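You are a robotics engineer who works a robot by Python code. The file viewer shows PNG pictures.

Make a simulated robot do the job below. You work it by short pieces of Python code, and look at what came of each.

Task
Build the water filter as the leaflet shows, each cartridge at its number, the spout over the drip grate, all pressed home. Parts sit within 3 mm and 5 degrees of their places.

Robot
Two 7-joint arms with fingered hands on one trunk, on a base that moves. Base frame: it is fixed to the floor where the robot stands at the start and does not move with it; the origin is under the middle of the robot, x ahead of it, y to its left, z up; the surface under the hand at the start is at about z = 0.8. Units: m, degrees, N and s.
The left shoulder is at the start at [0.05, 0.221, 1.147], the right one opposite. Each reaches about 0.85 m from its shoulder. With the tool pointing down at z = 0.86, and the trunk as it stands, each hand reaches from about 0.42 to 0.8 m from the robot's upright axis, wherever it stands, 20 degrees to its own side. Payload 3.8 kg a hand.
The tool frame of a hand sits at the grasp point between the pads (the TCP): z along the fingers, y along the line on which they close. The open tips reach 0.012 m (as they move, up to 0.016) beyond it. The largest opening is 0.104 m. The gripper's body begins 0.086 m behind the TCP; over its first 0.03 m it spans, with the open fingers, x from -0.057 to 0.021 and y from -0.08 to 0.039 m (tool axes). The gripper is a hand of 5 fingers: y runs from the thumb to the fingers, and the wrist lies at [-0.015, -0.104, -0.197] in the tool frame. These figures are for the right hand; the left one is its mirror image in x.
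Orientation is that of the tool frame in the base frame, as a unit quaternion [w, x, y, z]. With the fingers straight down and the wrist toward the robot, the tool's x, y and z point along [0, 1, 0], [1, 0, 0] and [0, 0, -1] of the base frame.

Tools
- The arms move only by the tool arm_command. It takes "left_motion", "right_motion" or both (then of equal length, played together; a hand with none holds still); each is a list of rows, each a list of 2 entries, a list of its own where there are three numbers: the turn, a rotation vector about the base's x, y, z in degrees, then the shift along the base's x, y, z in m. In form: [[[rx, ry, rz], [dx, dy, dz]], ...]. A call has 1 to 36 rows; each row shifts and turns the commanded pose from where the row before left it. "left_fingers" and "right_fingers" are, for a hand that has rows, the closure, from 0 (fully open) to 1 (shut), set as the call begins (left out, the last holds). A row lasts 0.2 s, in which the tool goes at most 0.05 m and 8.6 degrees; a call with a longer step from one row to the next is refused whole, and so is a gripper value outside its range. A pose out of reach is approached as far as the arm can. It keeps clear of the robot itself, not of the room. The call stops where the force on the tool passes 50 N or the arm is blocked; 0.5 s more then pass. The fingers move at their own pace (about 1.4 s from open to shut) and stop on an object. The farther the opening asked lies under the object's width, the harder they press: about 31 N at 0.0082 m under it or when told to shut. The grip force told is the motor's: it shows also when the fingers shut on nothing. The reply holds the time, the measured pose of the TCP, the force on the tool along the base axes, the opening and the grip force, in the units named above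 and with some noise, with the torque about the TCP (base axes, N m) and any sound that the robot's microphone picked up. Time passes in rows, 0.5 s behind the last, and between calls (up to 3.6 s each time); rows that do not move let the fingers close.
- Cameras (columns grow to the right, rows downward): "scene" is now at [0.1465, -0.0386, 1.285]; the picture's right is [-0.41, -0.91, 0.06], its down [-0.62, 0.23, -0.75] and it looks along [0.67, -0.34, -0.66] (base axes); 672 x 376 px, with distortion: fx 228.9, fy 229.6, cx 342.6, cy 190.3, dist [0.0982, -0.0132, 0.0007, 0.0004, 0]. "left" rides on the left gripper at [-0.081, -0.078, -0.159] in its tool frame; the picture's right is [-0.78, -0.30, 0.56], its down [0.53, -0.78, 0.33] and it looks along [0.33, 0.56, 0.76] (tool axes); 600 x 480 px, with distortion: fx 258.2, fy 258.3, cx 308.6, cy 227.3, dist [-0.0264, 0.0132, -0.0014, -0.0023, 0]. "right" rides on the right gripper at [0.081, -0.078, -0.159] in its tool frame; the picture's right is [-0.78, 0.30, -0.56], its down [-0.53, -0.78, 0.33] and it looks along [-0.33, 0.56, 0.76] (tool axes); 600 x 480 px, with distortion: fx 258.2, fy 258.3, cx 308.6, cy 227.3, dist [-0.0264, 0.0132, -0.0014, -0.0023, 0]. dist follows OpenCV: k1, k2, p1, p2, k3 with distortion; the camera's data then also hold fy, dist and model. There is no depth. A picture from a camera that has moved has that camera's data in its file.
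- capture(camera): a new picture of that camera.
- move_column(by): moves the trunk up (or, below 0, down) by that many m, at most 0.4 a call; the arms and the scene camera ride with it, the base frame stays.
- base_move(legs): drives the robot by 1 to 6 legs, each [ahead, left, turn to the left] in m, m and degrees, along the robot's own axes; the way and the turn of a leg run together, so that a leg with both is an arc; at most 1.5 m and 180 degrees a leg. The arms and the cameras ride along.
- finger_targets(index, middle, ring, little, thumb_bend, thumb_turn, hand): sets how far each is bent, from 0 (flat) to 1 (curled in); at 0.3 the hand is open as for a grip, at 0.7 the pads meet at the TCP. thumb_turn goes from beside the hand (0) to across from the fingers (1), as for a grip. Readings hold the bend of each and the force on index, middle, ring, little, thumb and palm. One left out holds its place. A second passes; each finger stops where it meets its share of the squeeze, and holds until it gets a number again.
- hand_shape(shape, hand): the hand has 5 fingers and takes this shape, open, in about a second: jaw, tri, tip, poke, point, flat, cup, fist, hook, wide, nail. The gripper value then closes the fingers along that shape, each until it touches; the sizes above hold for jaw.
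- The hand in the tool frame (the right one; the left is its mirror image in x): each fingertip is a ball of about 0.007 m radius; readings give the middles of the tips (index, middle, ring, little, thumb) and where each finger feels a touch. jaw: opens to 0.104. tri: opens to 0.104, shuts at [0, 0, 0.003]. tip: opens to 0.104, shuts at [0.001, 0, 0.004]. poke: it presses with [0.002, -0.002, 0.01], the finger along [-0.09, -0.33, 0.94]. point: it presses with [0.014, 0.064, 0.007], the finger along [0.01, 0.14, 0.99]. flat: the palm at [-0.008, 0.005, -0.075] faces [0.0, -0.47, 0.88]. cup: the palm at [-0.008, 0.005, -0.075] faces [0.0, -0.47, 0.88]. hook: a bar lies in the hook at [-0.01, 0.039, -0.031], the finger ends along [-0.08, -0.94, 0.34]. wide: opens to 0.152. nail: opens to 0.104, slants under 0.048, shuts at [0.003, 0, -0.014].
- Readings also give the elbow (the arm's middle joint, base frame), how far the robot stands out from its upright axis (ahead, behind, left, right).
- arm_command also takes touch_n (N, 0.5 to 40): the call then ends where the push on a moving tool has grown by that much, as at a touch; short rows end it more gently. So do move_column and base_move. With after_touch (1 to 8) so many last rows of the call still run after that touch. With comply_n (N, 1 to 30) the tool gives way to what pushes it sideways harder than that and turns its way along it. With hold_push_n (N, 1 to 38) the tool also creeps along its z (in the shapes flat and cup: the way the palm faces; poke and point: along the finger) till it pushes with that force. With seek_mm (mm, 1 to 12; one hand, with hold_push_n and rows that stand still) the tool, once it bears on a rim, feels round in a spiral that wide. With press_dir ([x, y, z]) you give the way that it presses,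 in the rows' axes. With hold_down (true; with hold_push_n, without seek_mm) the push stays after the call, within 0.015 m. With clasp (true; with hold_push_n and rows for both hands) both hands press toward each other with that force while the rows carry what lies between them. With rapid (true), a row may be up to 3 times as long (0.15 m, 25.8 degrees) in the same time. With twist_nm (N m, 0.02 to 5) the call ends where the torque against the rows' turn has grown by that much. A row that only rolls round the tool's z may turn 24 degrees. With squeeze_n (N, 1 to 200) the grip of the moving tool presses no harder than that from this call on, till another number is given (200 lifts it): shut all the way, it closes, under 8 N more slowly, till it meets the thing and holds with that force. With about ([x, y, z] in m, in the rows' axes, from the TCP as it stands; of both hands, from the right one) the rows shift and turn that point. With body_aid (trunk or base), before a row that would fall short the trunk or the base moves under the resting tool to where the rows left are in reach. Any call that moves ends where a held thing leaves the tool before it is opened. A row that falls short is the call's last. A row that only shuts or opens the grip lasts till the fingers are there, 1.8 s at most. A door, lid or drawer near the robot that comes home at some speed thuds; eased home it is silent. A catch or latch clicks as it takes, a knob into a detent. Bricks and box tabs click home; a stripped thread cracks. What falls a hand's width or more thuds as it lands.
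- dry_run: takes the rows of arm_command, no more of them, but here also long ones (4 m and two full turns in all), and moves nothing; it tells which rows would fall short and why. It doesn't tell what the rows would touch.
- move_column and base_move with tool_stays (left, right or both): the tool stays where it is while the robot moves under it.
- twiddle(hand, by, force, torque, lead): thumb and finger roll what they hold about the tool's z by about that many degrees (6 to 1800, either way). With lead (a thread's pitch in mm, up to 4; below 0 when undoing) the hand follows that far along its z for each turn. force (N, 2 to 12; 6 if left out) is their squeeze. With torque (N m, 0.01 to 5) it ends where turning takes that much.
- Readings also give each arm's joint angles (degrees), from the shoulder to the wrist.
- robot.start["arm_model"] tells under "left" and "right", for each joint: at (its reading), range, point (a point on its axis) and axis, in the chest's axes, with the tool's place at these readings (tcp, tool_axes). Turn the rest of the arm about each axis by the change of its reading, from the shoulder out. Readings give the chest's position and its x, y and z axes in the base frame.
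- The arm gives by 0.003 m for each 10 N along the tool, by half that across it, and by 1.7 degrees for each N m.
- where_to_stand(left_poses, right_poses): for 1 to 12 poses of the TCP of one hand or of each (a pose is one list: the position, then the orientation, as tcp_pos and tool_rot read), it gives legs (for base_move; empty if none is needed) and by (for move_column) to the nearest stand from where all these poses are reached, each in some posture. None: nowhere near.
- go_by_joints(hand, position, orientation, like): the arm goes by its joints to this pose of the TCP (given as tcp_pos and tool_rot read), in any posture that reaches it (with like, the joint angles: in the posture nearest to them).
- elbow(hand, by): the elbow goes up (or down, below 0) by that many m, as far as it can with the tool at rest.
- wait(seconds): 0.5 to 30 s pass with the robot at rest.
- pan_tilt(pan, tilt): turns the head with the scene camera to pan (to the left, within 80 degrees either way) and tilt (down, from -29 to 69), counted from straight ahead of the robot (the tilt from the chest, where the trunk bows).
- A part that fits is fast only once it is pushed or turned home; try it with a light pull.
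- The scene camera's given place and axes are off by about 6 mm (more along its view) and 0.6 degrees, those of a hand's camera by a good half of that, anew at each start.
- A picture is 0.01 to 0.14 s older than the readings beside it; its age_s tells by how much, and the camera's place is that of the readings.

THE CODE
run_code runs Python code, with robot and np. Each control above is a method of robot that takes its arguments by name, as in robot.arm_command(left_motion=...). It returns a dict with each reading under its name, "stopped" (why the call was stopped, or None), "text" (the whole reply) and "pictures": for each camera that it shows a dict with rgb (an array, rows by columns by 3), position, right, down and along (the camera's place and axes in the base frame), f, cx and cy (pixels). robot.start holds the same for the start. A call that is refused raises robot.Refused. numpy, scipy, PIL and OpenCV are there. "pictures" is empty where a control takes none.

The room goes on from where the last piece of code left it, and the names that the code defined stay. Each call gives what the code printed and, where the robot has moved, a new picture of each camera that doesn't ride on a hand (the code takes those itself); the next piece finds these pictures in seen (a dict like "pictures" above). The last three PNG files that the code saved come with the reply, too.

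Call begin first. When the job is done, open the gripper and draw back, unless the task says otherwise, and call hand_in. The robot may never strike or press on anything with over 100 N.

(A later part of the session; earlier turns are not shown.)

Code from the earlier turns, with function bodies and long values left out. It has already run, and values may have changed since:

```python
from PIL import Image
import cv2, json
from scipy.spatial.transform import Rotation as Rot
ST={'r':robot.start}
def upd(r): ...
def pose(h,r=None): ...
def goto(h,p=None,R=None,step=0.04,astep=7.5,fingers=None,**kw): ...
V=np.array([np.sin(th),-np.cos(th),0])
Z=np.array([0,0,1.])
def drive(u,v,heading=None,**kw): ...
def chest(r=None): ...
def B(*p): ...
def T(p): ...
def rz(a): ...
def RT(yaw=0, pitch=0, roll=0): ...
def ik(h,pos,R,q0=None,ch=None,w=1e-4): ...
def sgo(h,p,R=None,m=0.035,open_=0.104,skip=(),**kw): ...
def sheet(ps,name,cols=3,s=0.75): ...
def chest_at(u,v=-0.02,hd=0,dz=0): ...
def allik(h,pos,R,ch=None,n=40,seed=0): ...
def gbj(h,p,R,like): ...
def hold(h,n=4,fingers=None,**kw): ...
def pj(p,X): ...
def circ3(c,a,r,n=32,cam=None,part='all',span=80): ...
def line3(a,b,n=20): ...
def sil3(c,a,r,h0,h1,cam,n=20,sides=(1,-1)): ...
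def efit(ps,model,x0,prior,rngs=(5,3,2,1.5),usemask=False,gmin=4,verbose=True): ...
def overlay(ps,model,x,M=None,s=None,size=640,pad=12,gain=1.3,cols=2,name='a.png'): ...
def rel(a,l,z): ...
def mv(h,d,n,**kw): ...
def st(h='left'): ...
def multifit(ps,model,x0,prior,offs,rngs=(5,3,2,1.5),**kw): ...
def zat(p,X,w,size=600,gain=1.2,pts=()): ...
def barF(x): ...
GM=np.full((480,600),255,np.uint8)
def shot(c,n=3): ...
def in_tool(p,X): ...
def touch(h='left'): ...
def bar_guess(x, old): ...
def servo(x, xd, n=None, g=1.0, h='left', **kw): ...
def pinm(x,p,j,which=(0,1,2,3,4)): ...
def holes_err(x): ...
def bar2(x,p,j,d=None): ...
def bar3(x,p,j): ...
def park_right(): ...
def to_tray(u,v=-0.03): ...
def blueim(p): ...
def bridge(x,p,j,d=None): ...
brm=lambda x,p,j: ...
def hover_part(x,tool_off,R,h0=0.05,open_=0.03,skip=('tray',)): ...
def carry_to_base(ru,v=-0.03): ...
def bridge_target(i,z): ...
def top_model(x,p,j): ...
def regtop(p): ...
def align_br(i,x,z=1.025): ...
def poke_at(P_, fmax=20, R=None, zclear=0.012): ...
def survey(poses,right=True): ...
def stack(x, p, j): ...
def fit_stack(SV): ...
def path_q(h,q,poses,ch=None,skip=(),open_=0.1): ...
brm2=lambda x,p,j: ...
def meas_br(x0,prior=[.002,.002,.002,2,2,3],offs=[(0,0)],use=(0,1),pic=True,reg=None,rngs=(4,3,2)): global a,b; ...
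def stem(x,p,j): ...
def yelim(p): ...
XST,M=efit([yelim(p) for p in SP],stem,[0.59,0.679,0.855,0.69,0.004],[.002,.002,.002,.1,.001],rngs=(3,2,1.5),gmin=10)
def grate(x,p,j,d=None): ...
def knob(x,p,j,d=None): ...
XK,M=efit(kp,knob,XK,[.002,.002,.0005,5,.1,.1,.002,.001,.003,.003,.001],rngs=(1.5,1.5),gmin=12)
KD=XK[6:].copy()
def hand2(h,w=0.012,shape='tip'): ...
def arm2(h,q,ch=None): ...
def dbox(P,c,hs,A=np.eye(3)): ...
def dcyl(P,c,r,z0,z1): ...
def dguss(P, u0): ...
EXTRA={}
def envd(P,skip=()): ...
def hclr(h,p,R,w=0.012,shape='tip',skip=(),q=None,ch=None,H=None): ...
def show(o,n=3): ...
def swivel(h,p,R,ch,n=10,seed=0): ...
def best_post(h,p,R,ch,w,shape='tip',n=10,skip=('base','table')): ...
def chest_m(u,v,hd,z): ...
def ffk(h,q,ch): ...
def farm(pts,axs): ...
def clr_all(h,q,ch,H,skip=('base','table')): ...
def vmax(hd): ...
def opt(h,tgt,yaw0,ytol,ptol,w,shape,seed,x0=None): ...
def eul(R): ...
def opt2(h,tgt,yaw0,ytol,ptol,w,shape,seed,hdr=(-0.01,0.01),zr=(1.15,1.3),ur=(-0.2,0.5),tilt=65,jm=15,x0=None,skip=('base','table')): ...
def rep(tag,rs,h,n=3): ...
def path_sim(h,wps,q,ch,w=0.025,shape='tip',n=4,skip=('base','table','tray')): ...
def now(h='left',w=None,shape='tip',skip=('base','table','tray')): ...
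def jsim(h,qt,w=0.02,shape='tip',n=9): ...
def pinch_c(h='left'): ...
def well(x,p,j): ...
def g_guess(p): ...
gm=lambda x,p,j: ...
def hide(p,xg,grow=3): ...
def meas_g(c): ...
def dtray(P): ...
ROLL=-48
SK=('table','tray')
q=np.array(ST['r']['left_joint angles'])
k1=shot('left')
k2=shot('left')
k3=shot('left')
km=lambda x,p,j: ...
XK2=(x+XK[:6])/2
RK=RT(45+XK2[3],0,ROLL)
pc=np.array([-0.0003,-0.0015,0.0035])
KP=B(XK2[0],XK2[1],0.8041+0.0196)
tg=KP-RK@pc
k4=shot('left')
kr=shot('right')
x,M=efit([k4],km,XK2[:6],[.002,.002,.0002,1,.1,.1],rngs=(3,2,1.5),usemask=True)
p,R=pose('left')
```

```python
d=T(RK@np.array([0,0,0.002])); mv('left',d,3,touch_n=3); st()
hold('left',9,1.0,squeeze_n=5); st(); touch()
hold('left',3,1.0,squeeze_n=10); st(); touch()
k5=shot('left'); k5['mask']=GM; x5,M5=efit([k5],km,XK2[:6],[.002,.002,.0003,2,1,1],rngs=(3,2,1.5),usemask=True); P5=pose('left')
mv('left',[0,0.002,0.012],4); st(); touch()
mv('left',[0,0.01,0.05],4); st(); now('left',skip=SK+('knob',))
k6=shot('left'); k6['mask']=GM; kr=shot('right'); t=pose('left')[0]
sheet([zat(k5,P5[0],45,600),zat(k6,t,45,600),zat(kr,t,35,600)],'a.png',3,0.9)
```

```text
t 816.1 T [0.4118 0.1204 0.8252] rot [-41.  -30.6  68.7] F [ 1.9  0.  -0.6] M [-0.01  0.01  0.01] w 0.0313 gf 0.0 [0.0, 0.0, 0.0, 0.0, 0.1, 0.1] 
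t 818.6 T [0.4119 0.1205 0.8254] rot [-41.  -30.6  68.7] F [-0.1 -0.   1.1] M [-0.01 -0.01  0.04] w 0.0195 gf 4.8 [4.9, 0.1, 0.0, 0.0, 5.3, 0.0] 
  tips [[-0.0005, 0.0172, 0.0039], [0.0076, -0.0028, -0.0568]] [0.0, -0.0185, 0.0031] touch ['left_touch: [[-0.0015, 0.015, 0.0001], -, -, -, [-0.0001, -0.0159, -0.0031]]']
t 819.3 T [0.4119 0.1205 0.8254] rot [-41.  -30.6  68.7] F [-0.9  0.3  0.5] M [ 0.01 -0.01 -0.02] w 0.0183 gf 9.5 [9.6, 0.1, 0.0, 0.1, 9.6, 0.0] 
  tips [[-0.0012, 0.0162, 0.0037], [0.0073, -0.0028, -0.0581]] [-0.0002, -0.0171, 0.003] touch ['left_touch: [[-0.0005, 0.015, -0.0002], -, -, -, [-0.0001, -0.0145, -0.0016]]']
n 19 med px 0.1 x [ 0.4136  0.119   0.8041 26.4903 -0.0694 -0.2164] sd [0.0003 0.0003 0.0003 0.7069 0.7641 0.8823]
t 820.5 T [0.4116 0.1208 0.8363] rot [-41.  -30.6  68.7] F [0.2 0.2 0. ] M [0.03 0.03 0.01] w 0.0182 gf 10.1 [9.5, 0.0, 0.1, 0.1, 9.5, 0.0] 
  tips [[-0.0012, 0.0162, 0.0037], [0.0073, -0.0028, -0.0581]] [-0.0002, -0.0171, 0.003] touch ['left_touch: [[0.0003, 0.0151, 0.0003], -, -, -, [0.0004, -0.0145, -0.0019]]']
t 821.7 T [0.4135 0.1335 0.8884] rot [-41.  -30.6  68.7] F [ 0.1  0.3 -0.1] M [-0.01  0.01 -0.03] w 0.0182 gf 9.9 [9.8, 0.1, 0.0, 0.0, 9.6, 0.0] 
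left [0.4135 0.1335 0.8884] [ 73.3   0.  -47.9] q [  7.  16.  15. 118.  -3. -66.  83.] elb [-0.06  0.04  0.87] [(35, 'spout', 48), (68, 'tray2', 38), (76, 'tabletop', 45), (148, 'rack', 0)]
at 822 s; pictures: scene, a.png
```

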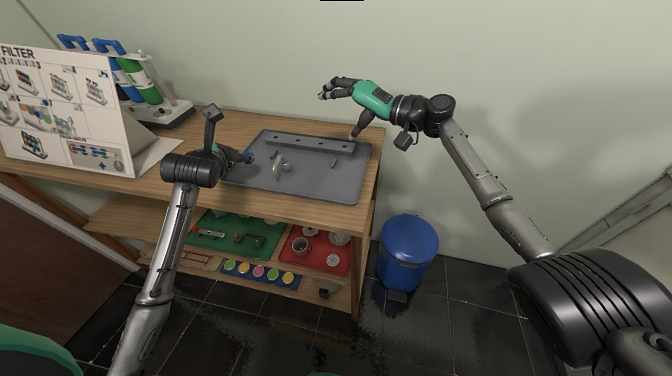

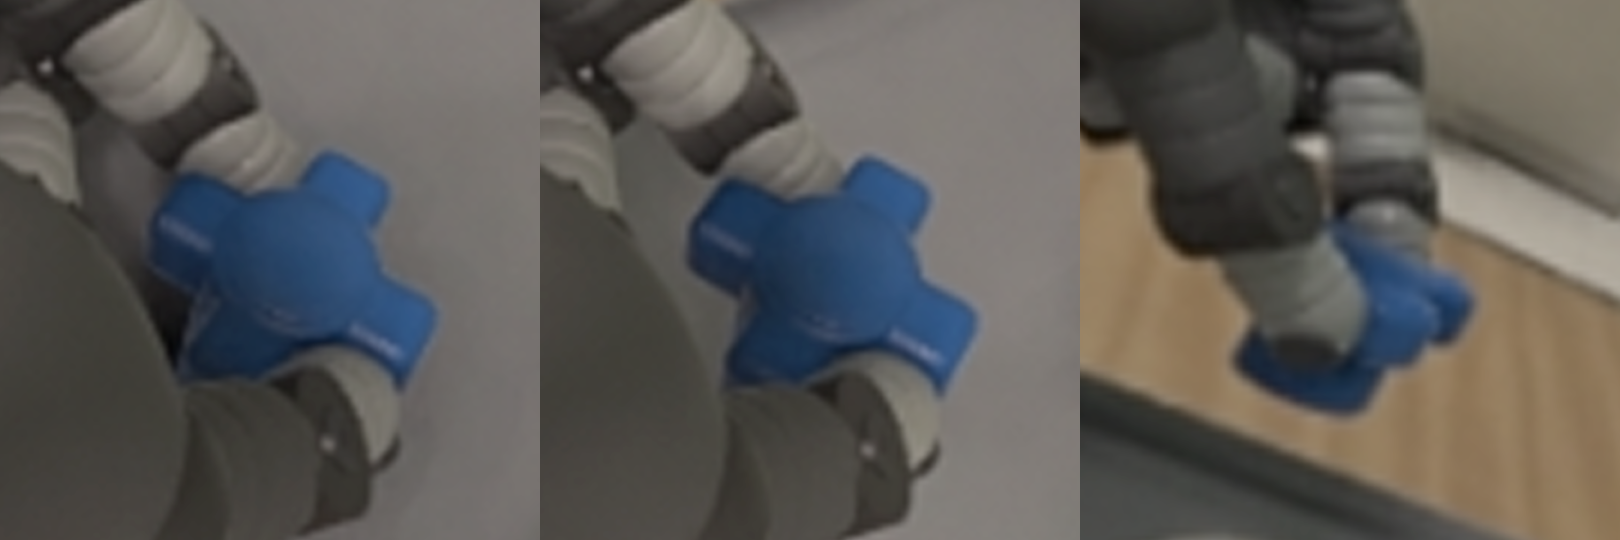

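```python
EXTRA.pop('knob')
goto('left',B(0.43,0.10,1.0),RK,step=0.025)
assert sgo('right',B(0.52,-0.10,0.93),RT(75,62),m=0.03)
Rv=Rot.from_rotvec(V*np.radians(-20)).as_matrix()
print('right cam',T(shot('right',1)['position']).round(3))
pl=B(0.42,-0.06,1.06); Hl=hand2('left',0.02); Hr=hand2('right',0.104,'tri'); pr,Rr=pose('right')
def hh(pl,Rl,pr,Rr): return (np.linalg.norm((pl+Hl[0]@Rl.T)[:,None]-(pr+Hr[0]@Rr.T)[None],axis=2)-Hl[1][:,None]-Hr[1][None]).min()
print('hand-hand',hh(pl,Rv@RK,pr,Rr))
if hh(pl,Rv@RK,pr,Rr)>0.04:
    assert sgo('left',pl,Rv@RK,open_=0.02,m=0.03,step=0.02,astep=4)
now('left'); st(); kr=shot('right',5); t=pose('left')[0]
sheet([cv2.resize(kr['rgb'],(750,600))[:,75:675],zat(kr,t,40,600,gain=1.8)],'a.png',2,1.2)
```

```text
goto err [-0.0025 -0.0003 -0.002 ] 0.2
NOT SAFE (0.054, 'tray', 'hand32', np.float64(1.0)) right hand would fall short: row 2 (row 2: the arm is stretched; short by 0.005 m and 1.0 degrees; the last pose is in reach with the trunk moved by -0.1 m; with body_aid the robot looks for a place from which the rows are in reach)
Traceback (most recent call last):
  File "code151", line 3, in <module>
    assert sgo('right',B(0.52,-0.10,0.93),RT(75,62),m=0.03)
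           ~~~^^^^^^^^^^^^^^^^^^^^^^^^^^^^^^^^^^^^^^^^^^^^^
AssertionError
at 823 s; pictures: scene
```

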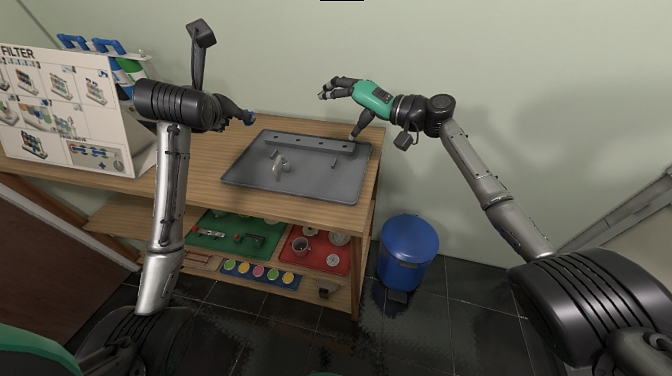

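```python
assert sgo('right',B(0.50,-0.16,0.93),RT(68,62),m=0.03)
Rv=Rot.from_rotvec(V*np.radians(-20)).as_matrix()
print('right cam',T(shot('right',1)['position']).round(3))
pl=B(0.41,-0.11,1.06); Hl=hand2('left',0.02); Hr=hand2('right',0.104,'tri'); pr,Rr=pose('right')
def hh(pl,Rl,pr,Rr): return (np.linalg.norm((pl+Hl[0]@Rl.T)[:,None]-(pr+Hr[0]@Rr.T)[None],axis=2)-Hl[1][:,None]-Hr[1][None]).min()
print('hand-hand',hh(pl,Rv@RK,pr,Rr))
if hh(pl,Rv@RK,pr,Rr)>0.04:
    print(sgo('left',pl,Rv@RK,open_=0.02,m=0.03,step=0.02,astep=4))
now('left'); st(); kr=shot('right',5); t=pose('left')[0]
sheet([cv2.resize(kr['rgb'],(750,600))[:,75:675],zat(kr,t,40,600,gain=1.8)],'a.png',2,1.2)
```

```text
right cam [ 0.357 -0.291  0.938]
hand-hand 0.08866975257995317
True
left [ 0.4098 -0.1094  1.0602] [ 96.6 -30.5 -50. ] q [  41.   12.  -18.  128.   -5. -112.  113.] elb [0.09 0.   0.92] [(174, 'tabletop', 108), (198, 'spout', 38), (224, 'tray2', 38), (264, 'rack', 0)]
t 827.4 T [ 0.4098 -0.1094  1.0602] rot [-58.1 -18.9  74.9] F [ 0.2  0.4 -0.6] M [0.   0.   0.01] w 0.0179 gf 10.0 [10.5, 0.0, 0.0, 0.0, 9.9, 0.0]
at 827 s; pictures: scene, a.png
```

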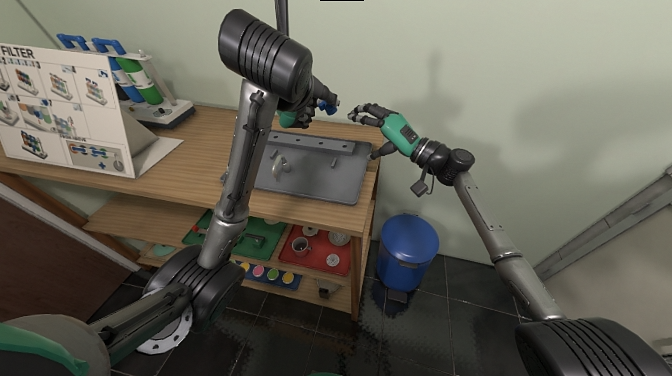

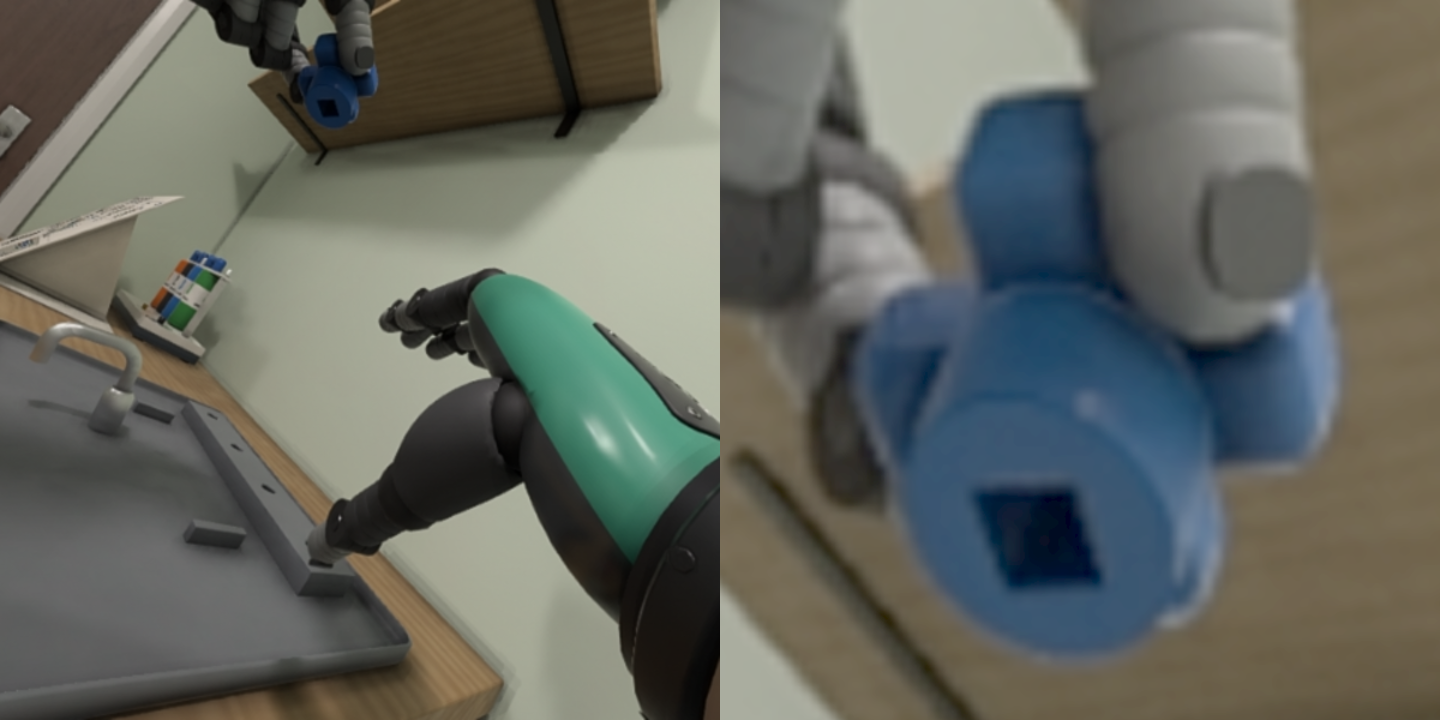

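```python
def knob_under(x,p,j):
    F,Rb=barF(x); n=Rb[:,2]; s=x[6]; L=[circ3(F(0,0),n,x[7],20,p,'far',85)]+sil3(F(0,0),n,x[8],0.002,0.010,p,5)
    for k_ in range(4):
        e=np.array([np.cos(k_*np.pi/2),np.sin(k_*np.pi/2)]); f=np.array([-e[1],e[0]]); L.append(line3(F(*(e*s-f*s*.7),0),F(*(e*s+f*s*.7),0),7))
    return L
xk=bar_guess(x5,P5); print(xk.round(4))
x,M=multifit([kr],knob_under,np.r_[xk,0.0038,0.0103,0.0103],[.002,.002,.002,2,2,2,.0005,.0002,.0002],[(0,0,0),(.001,0,0),(-.001,0,0),(0,0,.001),(0,0,-.001)],rngs=(3,2,1.5))
print('diff',((x[:3]-xk[:3])*1e3).round(1),(x[3:6]-xk[3:6]).round(1))
k7=shot('left',5); k7['mask']=GM
sheet(overlay([kr],knob_under,x,M,size=700,name=None,gain=1.8)+[zat(k7,pose('left')[0],40,700)],'a.png',2,1)
```

```text
[  0.4116  -0.1182   1.0407  28.0062 -18.0128   8.809 ]
score 50 of 58 x [  0.411   -0.1205   1.0402  28.9891 -21.5579   5.9172   0.0042   0.0105   0.0105]
diff [-0.7 -2.3 -0.5] [ 1.  -3.5 -2.9]
at 827 s; pictures: a.png
```

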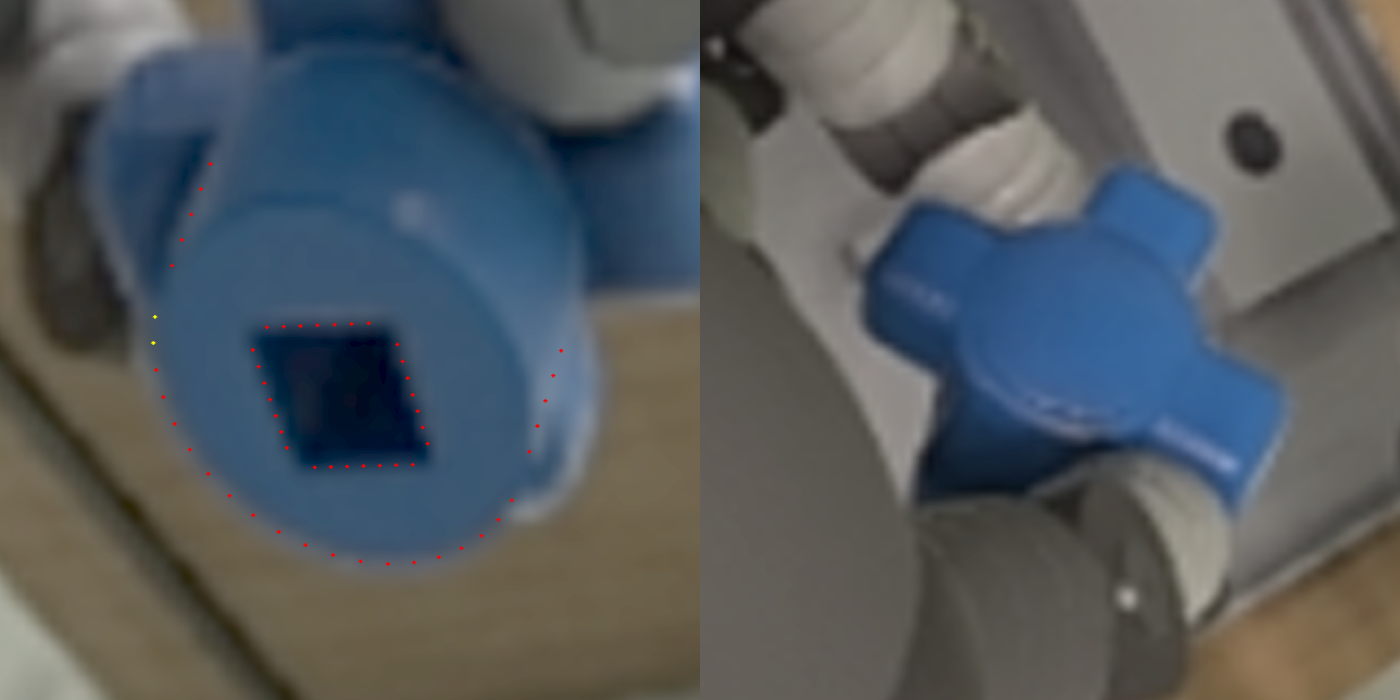

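```python
def knob_tool(k,x0):
    x,M=efit([k],km,x0,[.001,.001,.0002,2,.5,.5],rngs=(2,1.5,1.5),usemask=True,verbose=False); F,Rb=barF(x); t,R=k['tool']
    return x,R.T@(F(0,0)-t),R.T@Rb
for k,x0 in ((k5,x5),(k7,xk)):
    x,o,Rt=knob_tool(k,x0); print((o*1e3).round(1),Rot.from_matrix(Rt).as_rotvec(degrees=True).round(1))
assert sgo('left',B(0.44,0.14,1.0),RK,open_=0.02,m=0.03,step=0.025,astep=4)
assert sgo('right',rel(0.52,-0.15,1.14),RT(55,40))
now('left'); st()
xk=bar_guess(x5,P5); RKP=rz(0.69+90-xk[3])@pose('left')[1]; print(xk.round(4),eul(RKP))
p,R=pose('left'); p1=rel(0.62,0.50,1.0)
path_sim('left',[(p,R),(p1,RKP)],np.array(ST['r']['left_joint angles']),chest(),n=8)
for m,q in allik('left',p1,RKP,chest(),n=16):
    if q[1]<90: print(round(m),q.round(),T(ffk('left',q,chest())[2][3]).round(2))
```

```text
[13.6  0.2 15. ] [ -49.  -124.7   21.8]
[13.7  0.7 15.7] [ -47.8 -124.7   21.2]
goto err [ 0.0022  0.0013 -0.0043] 0.4
left [0.4415 0.1408 1.0016] [ 73.  -0. -48.] q [ 23.  34.   9. 117.   9. -82.  90.] elb [0.   0.12 0.92] [(127, 'spout', 45), (179, 'tray2', 38), (190, 'tabletop', 45), (202, 'rack', 0)]
t 832.4 T [0.4415 0.1408 1.0016] rot [-41.2 -30.5  68.4] F [-0.6 -0.   0.2] M [ 0.04 -0.01 -0.01] w 0.0178 gf 9.9 [10.6, 0.0, 0.0, 0.0, 10.9, 0.0] 
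[ 0.4433  0.1393  0.9803 26.1224 -0.201  -0.2862] [137.5  -0.  -48. ]
[0.442 0.141 1.002] [ 73.  -0. -48.] [ 23.  34.   9. 117.   9. -82.  90.] e 0.0 elb [0.   0.12 0.92] [(126, 'spout', 45), (179, 'tray2', 38), (190, 'tabletop', 45)]
[0.484 0.23  1.   ] [137.5  -0.  -48. ] [  60.   20.  -11.   67.  -39. -108.  131.] e 0.0 elb [0.15 0.04 1.  ] [(130, 'spout', 45), (179, 'tray2', 38), (189, 'tabletop', 45)]
21 [ 62.  -2.  20.  67. -73. -92. 120.] [ 0.16 -0.05  1.  ]
21 [ 61.   1.  15.  67. -68. -94. 121.] [ 0.16 -0.03  0.99]
11 [ 67. -12.  36.  67. -90. -82. 119.] [ 0.17 -0.09  1.02]
9 [ 104.   44. -104.   67. -135.  106.   -8.] [0.14 0.14 1.16]
9 [ 69. -14.  41.  67.  85.  79. -61.] [ 0.18 -0.1   1.03]
8 [ 70. -15.  43.  67.  84.  78. -61.] [ 0.18 -0.1   1.03]
8 [  60.   19.  -10.   67.  -40. -107.  131.] [0.15 0.04 1.  ]
5 [  62.   25.  -19.   67.  -29. -110.  135.] [0.15 0.07 1.01]
2 [  79.   42.  -61.   67.   12. -113.  157.] [0.14 0.13 1.08]
1 [  78.   42.  -59.   67.   10. -114.  156.] [0.14 0.13 1.08]
0 [109. -23. 114.  67.  13.  52. -36.] [ 0.19 -0.14  1.19]
0 [ 65.  32. -31.  67. 164. 113. -38.] [0.14 0.09 1.03]
at 832 s; pictures: scene
```

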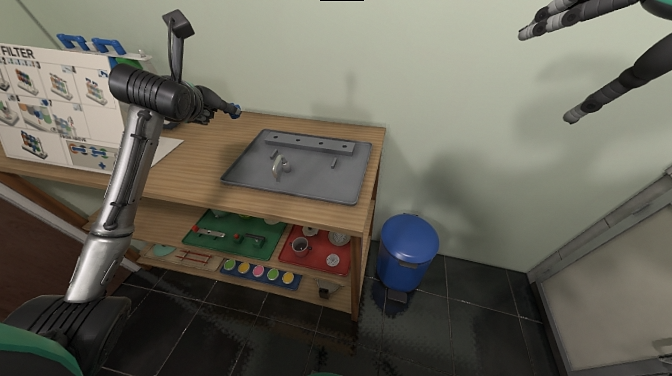

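```python
RKP=RT(136.5,0,ROLL); p1=rel(0.63,0.50,1.0)
qt,e=ik('left',p1,RKP,[66,-8,32,65,-86,-84,119]); print(qt.round(),e)
if jsim('left',qt)>0.07:
    gbj('left',p1,RKP,qt); now('left'); st()
```

```text
[ 67.  -9.  32.  64. -85. -84. 120.] 2.127638244440148e-07
   [0.44 0.14 1.  ] [ 73.2  -0.4 -47.9] [(128, 'spout', 45), (180, 'tray', 45)]
   [0.46 0.25 1.02] [104.2  -6.7 -54.1] [(165, 'leaf', 7), (191, 'table', 108)]
   [0.45 0.3  1.  ] [129.3 -12.7 -52.4] [(122, 'leaf', 3), (157, 'table', 108)]
   [0.46 0.29 0.98] [139.5  -9.7 -48.6] [(138, 'leaf', 3), (148, 'table', 108)]
   [0.49 0.23 1.  ] [136.5   0.  -48. ] [(160, 'spout', 41), (171, 'table', 108)]
left [0.4934 0.2299 1.    ] [62.5, 0.2, 17.3, 64.1, -70.1, -92.2, 121.2] [ 0.163 -0.038  1.   ]
left [0.4934 0.2299 1.    ] [136.4   0.2 -47.9] q [ 62.   0.  17.  64. -70. -92. 121.] elb [ 0.16 -0.04  1.  ] [(160, 'spout', 41), (172, 'tabletop', 108), (177, 'tray2', 45), (177, 'rack', 45)]
t 834.7 T [0.4934 0.2299 1.    ] rot [-22.3 -56.3 126.7] F [-0.2  0.6 -0.9] M [-0.01 -0.03 -0.01] w 0.018 gf 9.7 [10.4, 0.0, 0.1, 0.0, 10.0, 0.0]
at 835 s; pictures: scene
```

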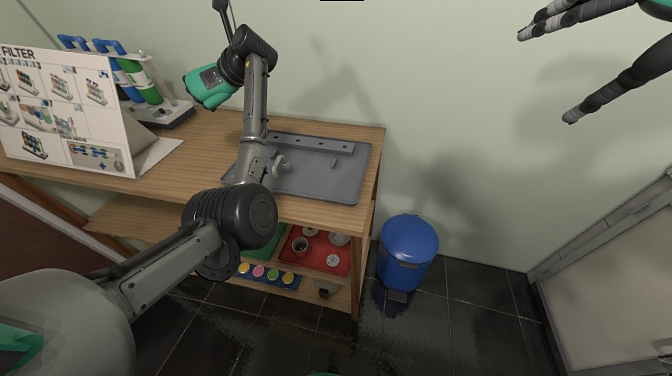

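```python
upd(robot.move_column(by=-0.08,tool_stays='left')); print(chest()); now('left'); now('right')
goto('left',rel(0.62,0.58,0.97),RKP,step=0.02); now('left')
print(ST['r']['stands out'])
H=hand2('left',0.022); q=np.array(ST['r']['left_joint angles'])
for u_,v_ in ((-0.2,-0.1),(-0.15,-0.06),(-0.12,-0.03),(-0.08,-0.03),(-0.02,-0.03)):
    p,R,D=clr_all('left',q,chest_at(u_,v_),H,('table','tray')); print(u_,T(p).round(3),show(sorted([(v.min(),k,int(v.argmin())) for k,v in D.items()])))
KT=B(XST[0],XST[1],0.8446+0.0196)-RKP@np.array([0,0,0.0035])
for ru in (-0.06,-0.03,0.0):
  ch=chest_at(ru,-0.03)
  for j3 in (40,55,70,85):
    qq,e=ik('left',KT,RKP,[80,0,j3,50,-40-j3,-52,120],ch); out=[]
    for dz in (0,0.03):
        q2,e=ik('left',KT+Z*dz,RKP,qq,ch); _,_,D=clr_all('left',q2,ch,H,('table','tray','base')); out.append(show(sorted([(v.min(),k,int(v.argmin())) for k,v in D.items()]),3))
    print(ru,qq.round(),round(e,4),T(ffk('left',qq,ch)[2][3]).round(2),out)
```

```text
(array([-0.2644, -0.1105,  1.0657]), array([[ 0.6476,  0.7436,  0.1667],
       [-0.7201,  0.6687, -0.1854],
       [-0.2493,  0.    ,  0.9684]]))
left [0.4937 0.2285 1.0003] [136.5  -0.1 -48.1] q [ 73.   1.  15.  75. -71. -99. 108.] elb [ 0.21 -0.04  0.93] [(88, 'tabletop', 108), (115, 'spout', 106), (133, 'tray2', 108), (177, 'rack', 45)]
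right [ 0.3835 -0.4181  1.0597] [55.2 40.2  0.2] q [ 48.  52.  -4. 120.  96. -59. -15.] elb [ 0.07 -0.72  0.92] [(311, 'tabletop', 45), (335, 'wall', 38), (349, 'tray2', 0), (396, 'rack', 0)]
left [0.484  0.3116 0.9691] [136.5  -0.1 -47.9] q [ 70.  10.  18.  72. -63. -93. 109.] elb [0.2  0.01 0.92] [(87, 'tabletop', 108), (99, 'spout', 105), (120, 'leaf', 3), (136, 'tray2', 108)]
[0.647, 0.388, 0.607, 0.53]
-0.2 [0.52  0.383 0.969] [(59, 'leaf', 7), (65, 'tabletop', 108), (87, 'spout', 107)]
-0.15 [0.56  0.433 0.969] [(40, 'leaf', 10), (47, 'tabletop', 108), (72, 'spout', 108)]
-0.12 [0.59  0.463 0.969] [(42, 'tabletop', 108), (42, 'leaf', 56), (55, 'tray2', 108)]
-0.08 [0.59  0.503 0.969] [(32, 'leaf', 34), (42, 'tabletop', 108), (55, 'tray2', 108)]
-0.02 [0.59  0.563 0.969] [(31, 'leaf', 34), (35, 'g1', 34), (37, 'bar', 46)]
-0.06 [ 81.  20.  46.  36. -82. -61. 120.] 0.0 [0.3  0.28 0.97] [[(23, 'c4', 48), (24, 'leaf', 99), (31, 'riser', 81)], [(16, 'leaf', 98), (23, 'c4', 48), (38, 'c3', 45)]]
-0.06 [ 85.  17.  58.  36. -95. -57. 120.] 0.0 [0.31 0.27 0.98] [[(23, 'c4', 48), (27, 'leaf', 98), (31, 'riser', 81)], [(18, 'leaf', 98), (23, 'c4', 48), (38, 'c3', 45)]]
-0.06 [  89.   15.   70.   36. -109.  -53.  121.] 0.0 [0.32 0.27 0.99] [[(23, 'c4', 48), (28, 'leaf', 98), (31, 'riser', 81)], [(19, 'leaf', 98), (23, 'c4', 48), (38, 'c3', 45)]]
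-0.06 [  94.   14.   82.   36. -123.  -50.  123.] 0.0 [0.32 0.26 1.01] [[(23, 'c4', 48), (28, 'leaf', 98), (31, 'riser', 81)], [(19, 'leaf', 98), (23, 'c4', 48), (38, 'c3', 45)]]
-0.03 [ 78.  13.  48.  47. -82. -63. 116.] 0.0 [0.31 0.28 0.95] [[(23, 'c4', 48), (28, 'leaf', 99), (31, 'riser', 81)], [(19, 'leaf', 98), (23, 'c4', 48), (38, 'c3', 45)]]
-0.03 [ 82.  10.  59.  47. -95. -58. 116.] 0.0 [0.32 0.27 0.96] [[(23, 'c4', 48), (31, 'riser', 81), (32, 'leaf', 98)], [(22, 'leaf', 98), (23, 'c4', 48), (38, 'c3', 45)]]
-0.03 [  88.    7.   71.   47. -108.  -53.  117.] 0.0 [0.33 0.26 0.98] [[(23, 'c4', 48), (31, 'riser', 81), (32, 'leaf', 98)], [(23, 'c4', 48), (23, 'leaf', 98), (38, 'c3', 45)]]
-0.03 [  93.    6.   82.   47. -122.  -48.  120.] 0.0 [0.33 0.25 1.  ] [[(23, 'c4', 48), (31, 'riser', 81), (32, 'leaf', 98)], [(22, 'leaf', 97), (23, 'c4', 48), (38, 'c3', 45)]]
0.0 [ 75.   7.  48.  55. -83. -65. 114.] 0.0 [0.31 0.28 0.93] [[(23, 'c4', 48), (30, 'leaf', 99), (31, 'riser', 81)], [(21, 'leaf', 98), (23, 'c4', 48), (38, 'c3', 45)]]
0.0 [ 81.   3.  60.  55. -95. -59. 114.] 0.0 [0.32 0.26 0.95] [[(23, 'c4', 48), (31, 'riser', 81), (34, 'leaf', 98)], [(23, 'c4', 48), (24, 'leaf', 98), (38, 'c3', 45)]]
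0.0 [  87.    1.   71.   55. -107.  -53.  115.] 0.0 [0.33 0.25 0.97] [[(23, 'c4', 48), (31, 'riser', 81), (34, 'bar', 81)], [(23, 'c4', 48), (25, 'leaf', 97), (38, 'c3', 45)]]
0.0 [  93.   -1.   82.   55. -121.  -48.  118.] 0.0 [0.34 0.25 1.  ] [[(23, 'c4', 48), (31, 'riser', 81), (34, 'leaf', 98)], [(23, 'c4', 48), (24, 'leaf', 97), (38, 'c3', 45)]]
at 838 s; pictures: scene
```

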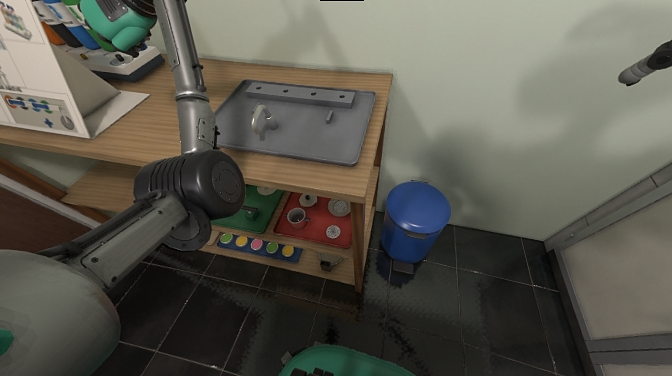

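```python
upd(robot.elbow(hand='left',by=0.05)); now('left')
assert ST['r']['left_joint angles'][2]>35
drive(-0.2,-0.03,-48); now('left'); now('right')
p=T(pose('left')[0]); goto('left',B(0.592,p[1]+0.02,0.915),RKP,step=0.015); now('left'); st()
q=np.array(ST['r']['left_joint angles'])
for u_ in (-0.15,-0.1,-0.05,-0.01):
    p,R,D=clr_all('left',q,chest_at(u_,-0.03),H,('table','tray')); print(u_,T(p).round(3),show(sorted([(v.min(),k,int(v.argmin())) for k,v in D.items()])))
upd(robot.pan_tilt(pan=35,tilt=18))
e1=shot('left'); sheet([e1],'a.png',1,1.5)
```

```text
left [0.4839 0.3117 0.9687] [136.5  -0.1 -47.9] q [ 82.  -9.  47.  72. -93. -73. 105.] elb [ 0.22 -0.07  0.96] [(109, 'tabletop', 108), (119, 'spout', 105), (120, 'leaf', 3), (143, 'tray2', 108)]
base at [-0.2    -0.0329  0.    ] -48.0
left [0.5884 0.3821 0.9682] [136.7  -0.2 -47.9] q [ 82.  -9.  47.  72. -93. -74. 105.] elb [0.33 0.   0.96] [(48, 'spout', 108), (85, 'tray2', 108), (87, 'tabletop', 108), (95, 'leaf', 9)]
right [ 0.4898 -0.3457  1.0579] [55.4 40.1  0.4] q [ 48.  52.  -4. 120.  96. -59. -15.] elb [ 0.17 -0.65  0.92] [(228, 'wall', 38), (261, 'tabletop', 45), (293, 'tray2', 45), (322, 'rack', 0)]
left [0.5907 0.4018 0.9161] [136.7  -0.2 -47.9] q [ 72.   1.  36.  68. -78. -77. 110.] elb [0.31 0.04 0.92] [(28, 'spout', 108), (43, 'tabletop', 108), (55, 'tray2', 108), (99, 'leaf', 11)]
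t 843.0 T [0.5907 0.4018 0.9161] rot [-22.6 -56.3 126.8] F [-0.  -0.9  0.2] M [-0.03  0.01 -0.05] w 0.0188 gf 9.8 [10.0, 0.1, 0.0, 0.0, 10.3, 0.0] 
-0.15 [0.593 0.452 0.916] [(28, 'spout', 108), (43, 'tabletop', 108), (53, 'tray2', 108)]
-0.1 [0.593 0.502 0.916] [(43, 'tabletop', 108), (48, 'spout', 108), (53, 'tray2', 108)]
-0.05 [0.593 0.552 0.916] [(31, 'g1', 36), (43, 'tabletop', 108), (47, 'riser', 45)]
-0.01 [0.593 0.592 0.916] [(15, 'g1', 34), (36, 'riser', 48), (38, 'leaf', 89)]
at 844 s; pictures: scene, a.png
```

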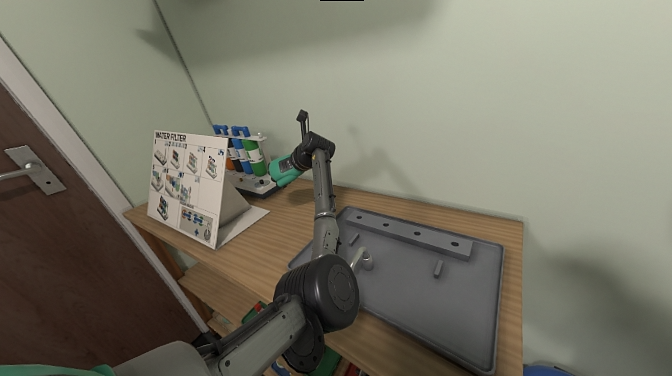

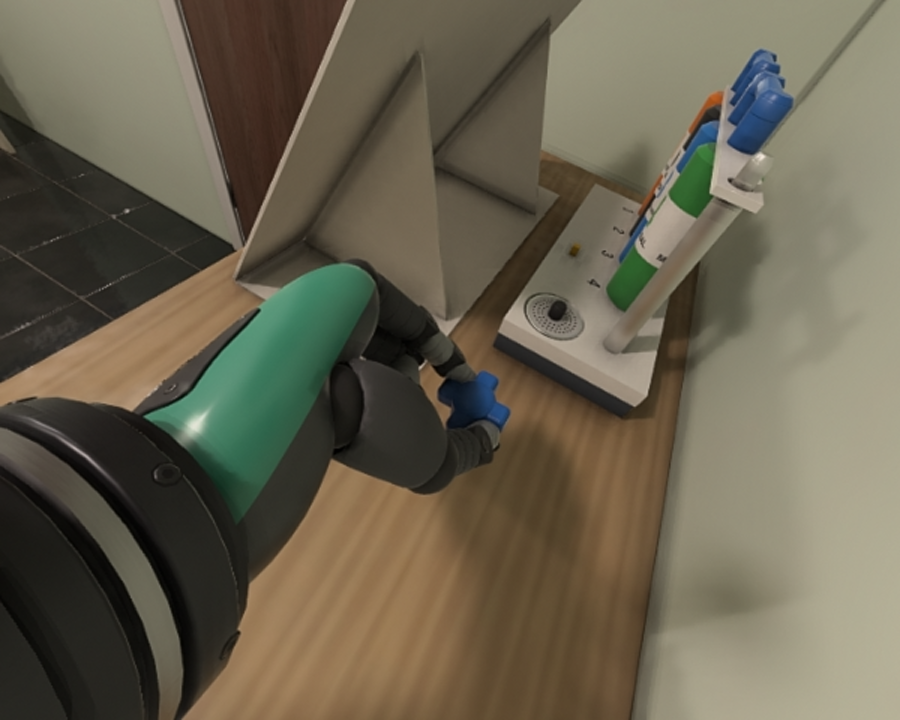

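```python
im=cv2.resize(e1['rgb'],None,fx=2,fy=2,interpolation=cv2.INTER_CUBIC)
def poly(im,p,pts,s=2,col=(255,0,0)):
    for a,b in zip(pts,pts[1:]):
        for uv in pj(p,line3(B(a),B(b),25)[0]):
            if np.abs(uv).max()<2000: cv2.circle(im,(int(uv[0]*s+.5),int(uv[1]*s+.5)),1,col,-1)
for u0 in (0.542,0.79): poly(im,e1,[(0.525,u0,0.80),(0.458,u0,1.015)])
poly(im,e1,[(0.335,0.457,0.803),(0.4865,0.457,1.0656),(0.4865,0.877,1.0656)])
Image.fromarray(im).save('a.png')
Hk=hand2('left',0.022)
for u_ in np.arange(0.54,0.685,0.02):
    row=[]
    for v_ in (0.59,0.595,0.60,0.605,0.61):
        o=hclr('left',B(v_,u_,0.905),RKP,H=Hk,skip=('table','tray','base')); row.append('%d %s'%(o[0][0]*1e3,o[0][1]))
    print(round(u_,2),row)
```

```text
0.54 ['32 g1', '36 g1', '39 pip', '38 pip', '38 pip']
0.56 ['20 g1', '24 g1', '28 g1', '32 g1', '28 riser']
0.58 ['9 g1', '13 g1', '18 g1', '23 g1', '20 riser']
0.6 ['7 g1', '12 g1', '17 g1', '22 g1', '18 riser']
0.62 ['16 g1', '20 g1', '23 g1', '23 c4', '19 c4']
0.64 ['25 c4', '21 c4', '16 c4', '12 c4', '7 c4']
0.66 ['22 c4', '17 c4', '12 c4', '7 c4', '2 c4']
0.68 ['21 c4', '16 c4', '11 c4', '6 c4', '1 c4']
at 844 s; pictures: a.png
```

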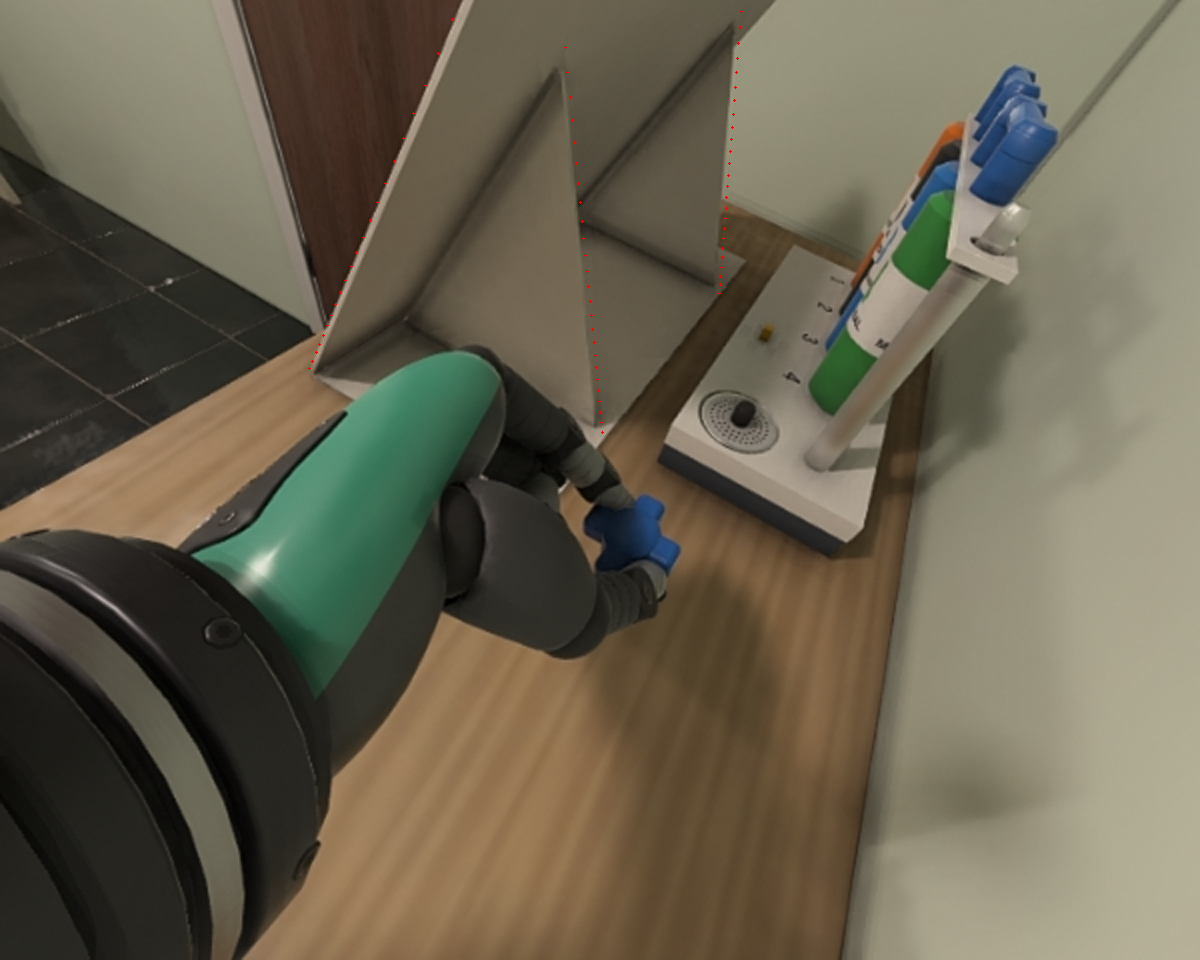

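```python
goto('left',B(0.603,0.385,0.915),RKP,step=0.015); upd(robot.elbow(hand='left',by=0.03)); now('left')
drive(-0.11,-0.031,-48); cl=now('left'); st()
assert cl>0.025 and abs(T(pose('left')[0])[0]-0.604)<0.006
drive(-0.03,-0.031,-48); now('left'); now('right'); st()
e2=shot('left'); sheet([e2],'a.png',1,1.5)
```

```text
left [0.6032 0.3847 0.9146] [136.1   0.6 -47.9] q [ 77.  -6.  45.  66. -90. -72. 112.] elb [0.32 0.01 0.94] [(34, 'spout', 108), (64, 'tabletop', 108), (68, 'tray2', 108), (112, 'wall', 81)]
base at [-0.1111 -0.0314  0.    ] -47.9
left [0.6049 0.4781 0.9152] [136.    0.5 -47.9] q [ 77.  -6.  45.  66. -90. -72. 112.] elb [0.32 0.1  0.94] [(34, 'spout', 108), (63, 'tabletop', 108), (66, 'tray2', 108), (76, 'leaf', 34)]
t 847.5 T [0.6049 0.4781 0.9152] rot [-22.1 -56.3 126.4] F [-0.2  0.3  0.2] M [ 0.   -0.01  0.01] w 0.0188 gf 9.8 [10.0, 0.1, 0.1, 0.0, 10.0, 0.0] 
base at [-0.0278 -0.0287  0.    ] -48.0
left [0.6056 0.5605 0.9147] [136.    0.5 -47.9] q [ 77.  -6.  45.  66. -90. -72. 112.] elb [0.32 0.19 0.94] [(32, 'riser', 45), (35, 'g1', 34), (46, 'pip', 0), (61, 'bar', 50)]
right [ 0.4907 -0.1719  1.0592] [55.4 40.1  0.3] q [ 48.  52.  -4. 120.  96. -59. -15.] elb [ 0.18 -0.48  0.92] [(203, 'tray2', 45), (209, 'tabletop', 45), (226, 'rack', 45), (227, 'wall', 38)]
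t 848.9 T [0.6056 0.5605 0.9147] rot [-22.1 -56.3 126.4] F [ 0.8 -0.3 -0.3] M [ 0.01 -0.01 -0.01] w 0.0181 gf 9.9 [10.0, 0.0, 0.1, 0.0, 10.2, 0.0]
at 849 s; pictures: scene, a.png
```

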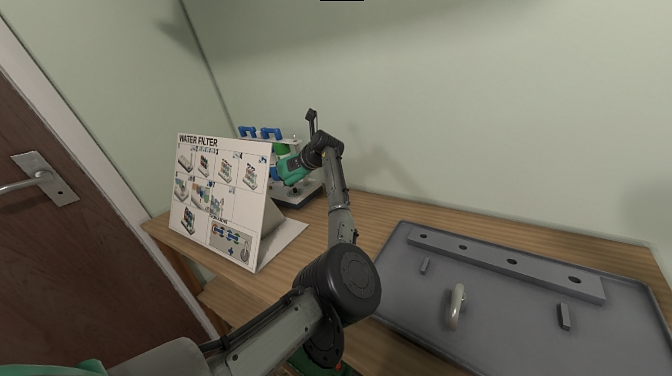

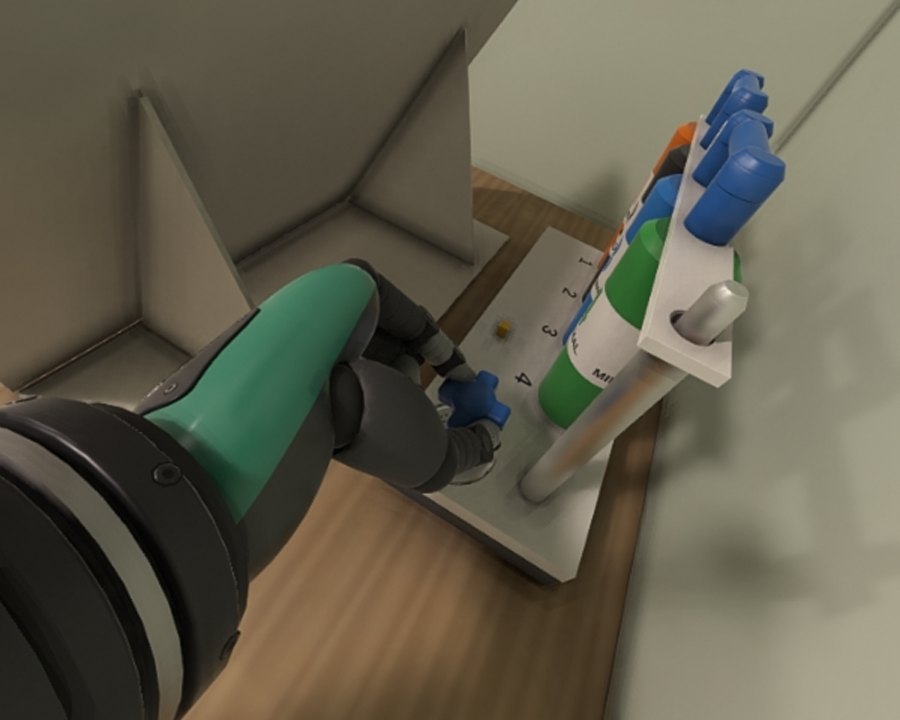

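```python
upd(robot.elbow(hand='left',by=0.025)); now('left')
r=goto('left',B(0.603,0.605,0.902),RKP,step=0.008,touch_n=4); cl=now('left'); st(); e3=shot('left',5)
assert not r['stopped'] and cl>0.012
r=goto('left',B(0.593,0.637,0.892),RKP,step=0.008,touch_n=4); cl=now('left',skip=('table','tray','base')); st(); e4=shot('left',5)
S=B(XST[0],XST[1],0.852)
sheet([zat(e,S,16,500,gain=1.5) for e in (e2,e3,e4)]+[cv2.resize(e['rgb'][100:400,170:470],(500,500)) for e in (e2,e3,e4)],'a.png',3,1)
```

```text
left [0.6057 0.5583 0.915 ] [136.    0.5 -48. ] q [  83.  -11.   58.   66. -101.  -65.  112.] elb [0.33 0.16 0.97] [(33, 'riser', 45), (36, 'g1', 34), (46, 'pip', 0), (62, 'bar', 50)]
left [0.6022 0.6065 0.9009] [136.5   0.1 -47.9] q [ 80.  -0.  50.  60. -90. -67. 112.] elb [0.32 0.21 0.95] [(19, 'g1', 34), (28, 'riser', 48), (34, 'pip', 45), (35, 'c4', 45)]
t 852.1 T [0.6022 0.6065 0.9009] rot [-22.4 -56.3 126.7] F [-0.2 -0.5 -0.2] M [-0.01 -0.    0.01] w 0.0181 gf 9.1 [10.0, 0.1, 0.0, 0.1, 10.2, 0.0] 
left [0.595  0.6384 0.8927] [136.5   0.1 -47.9] q [ 79.   4.  52.  57. -88. -65. 112.] elb [0.32 0.24 0.95] [(23, 'c4', 45), (29, 'g1', 71), (33, 'leaf', 89), (42, 'pip', 48)]
t 853.8 T [0.595  0.6384 0.8927] rot [-22.4 -56.3 126.7] F [-0.7  0.2  0. ] M [-0.    0.01  0.  ] w 0.0181 gf 10.3 [9.9, 0.0, 0.1, 0.0, 10.2, 0.0]
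at 854 s; pictures: scene, a.png
```

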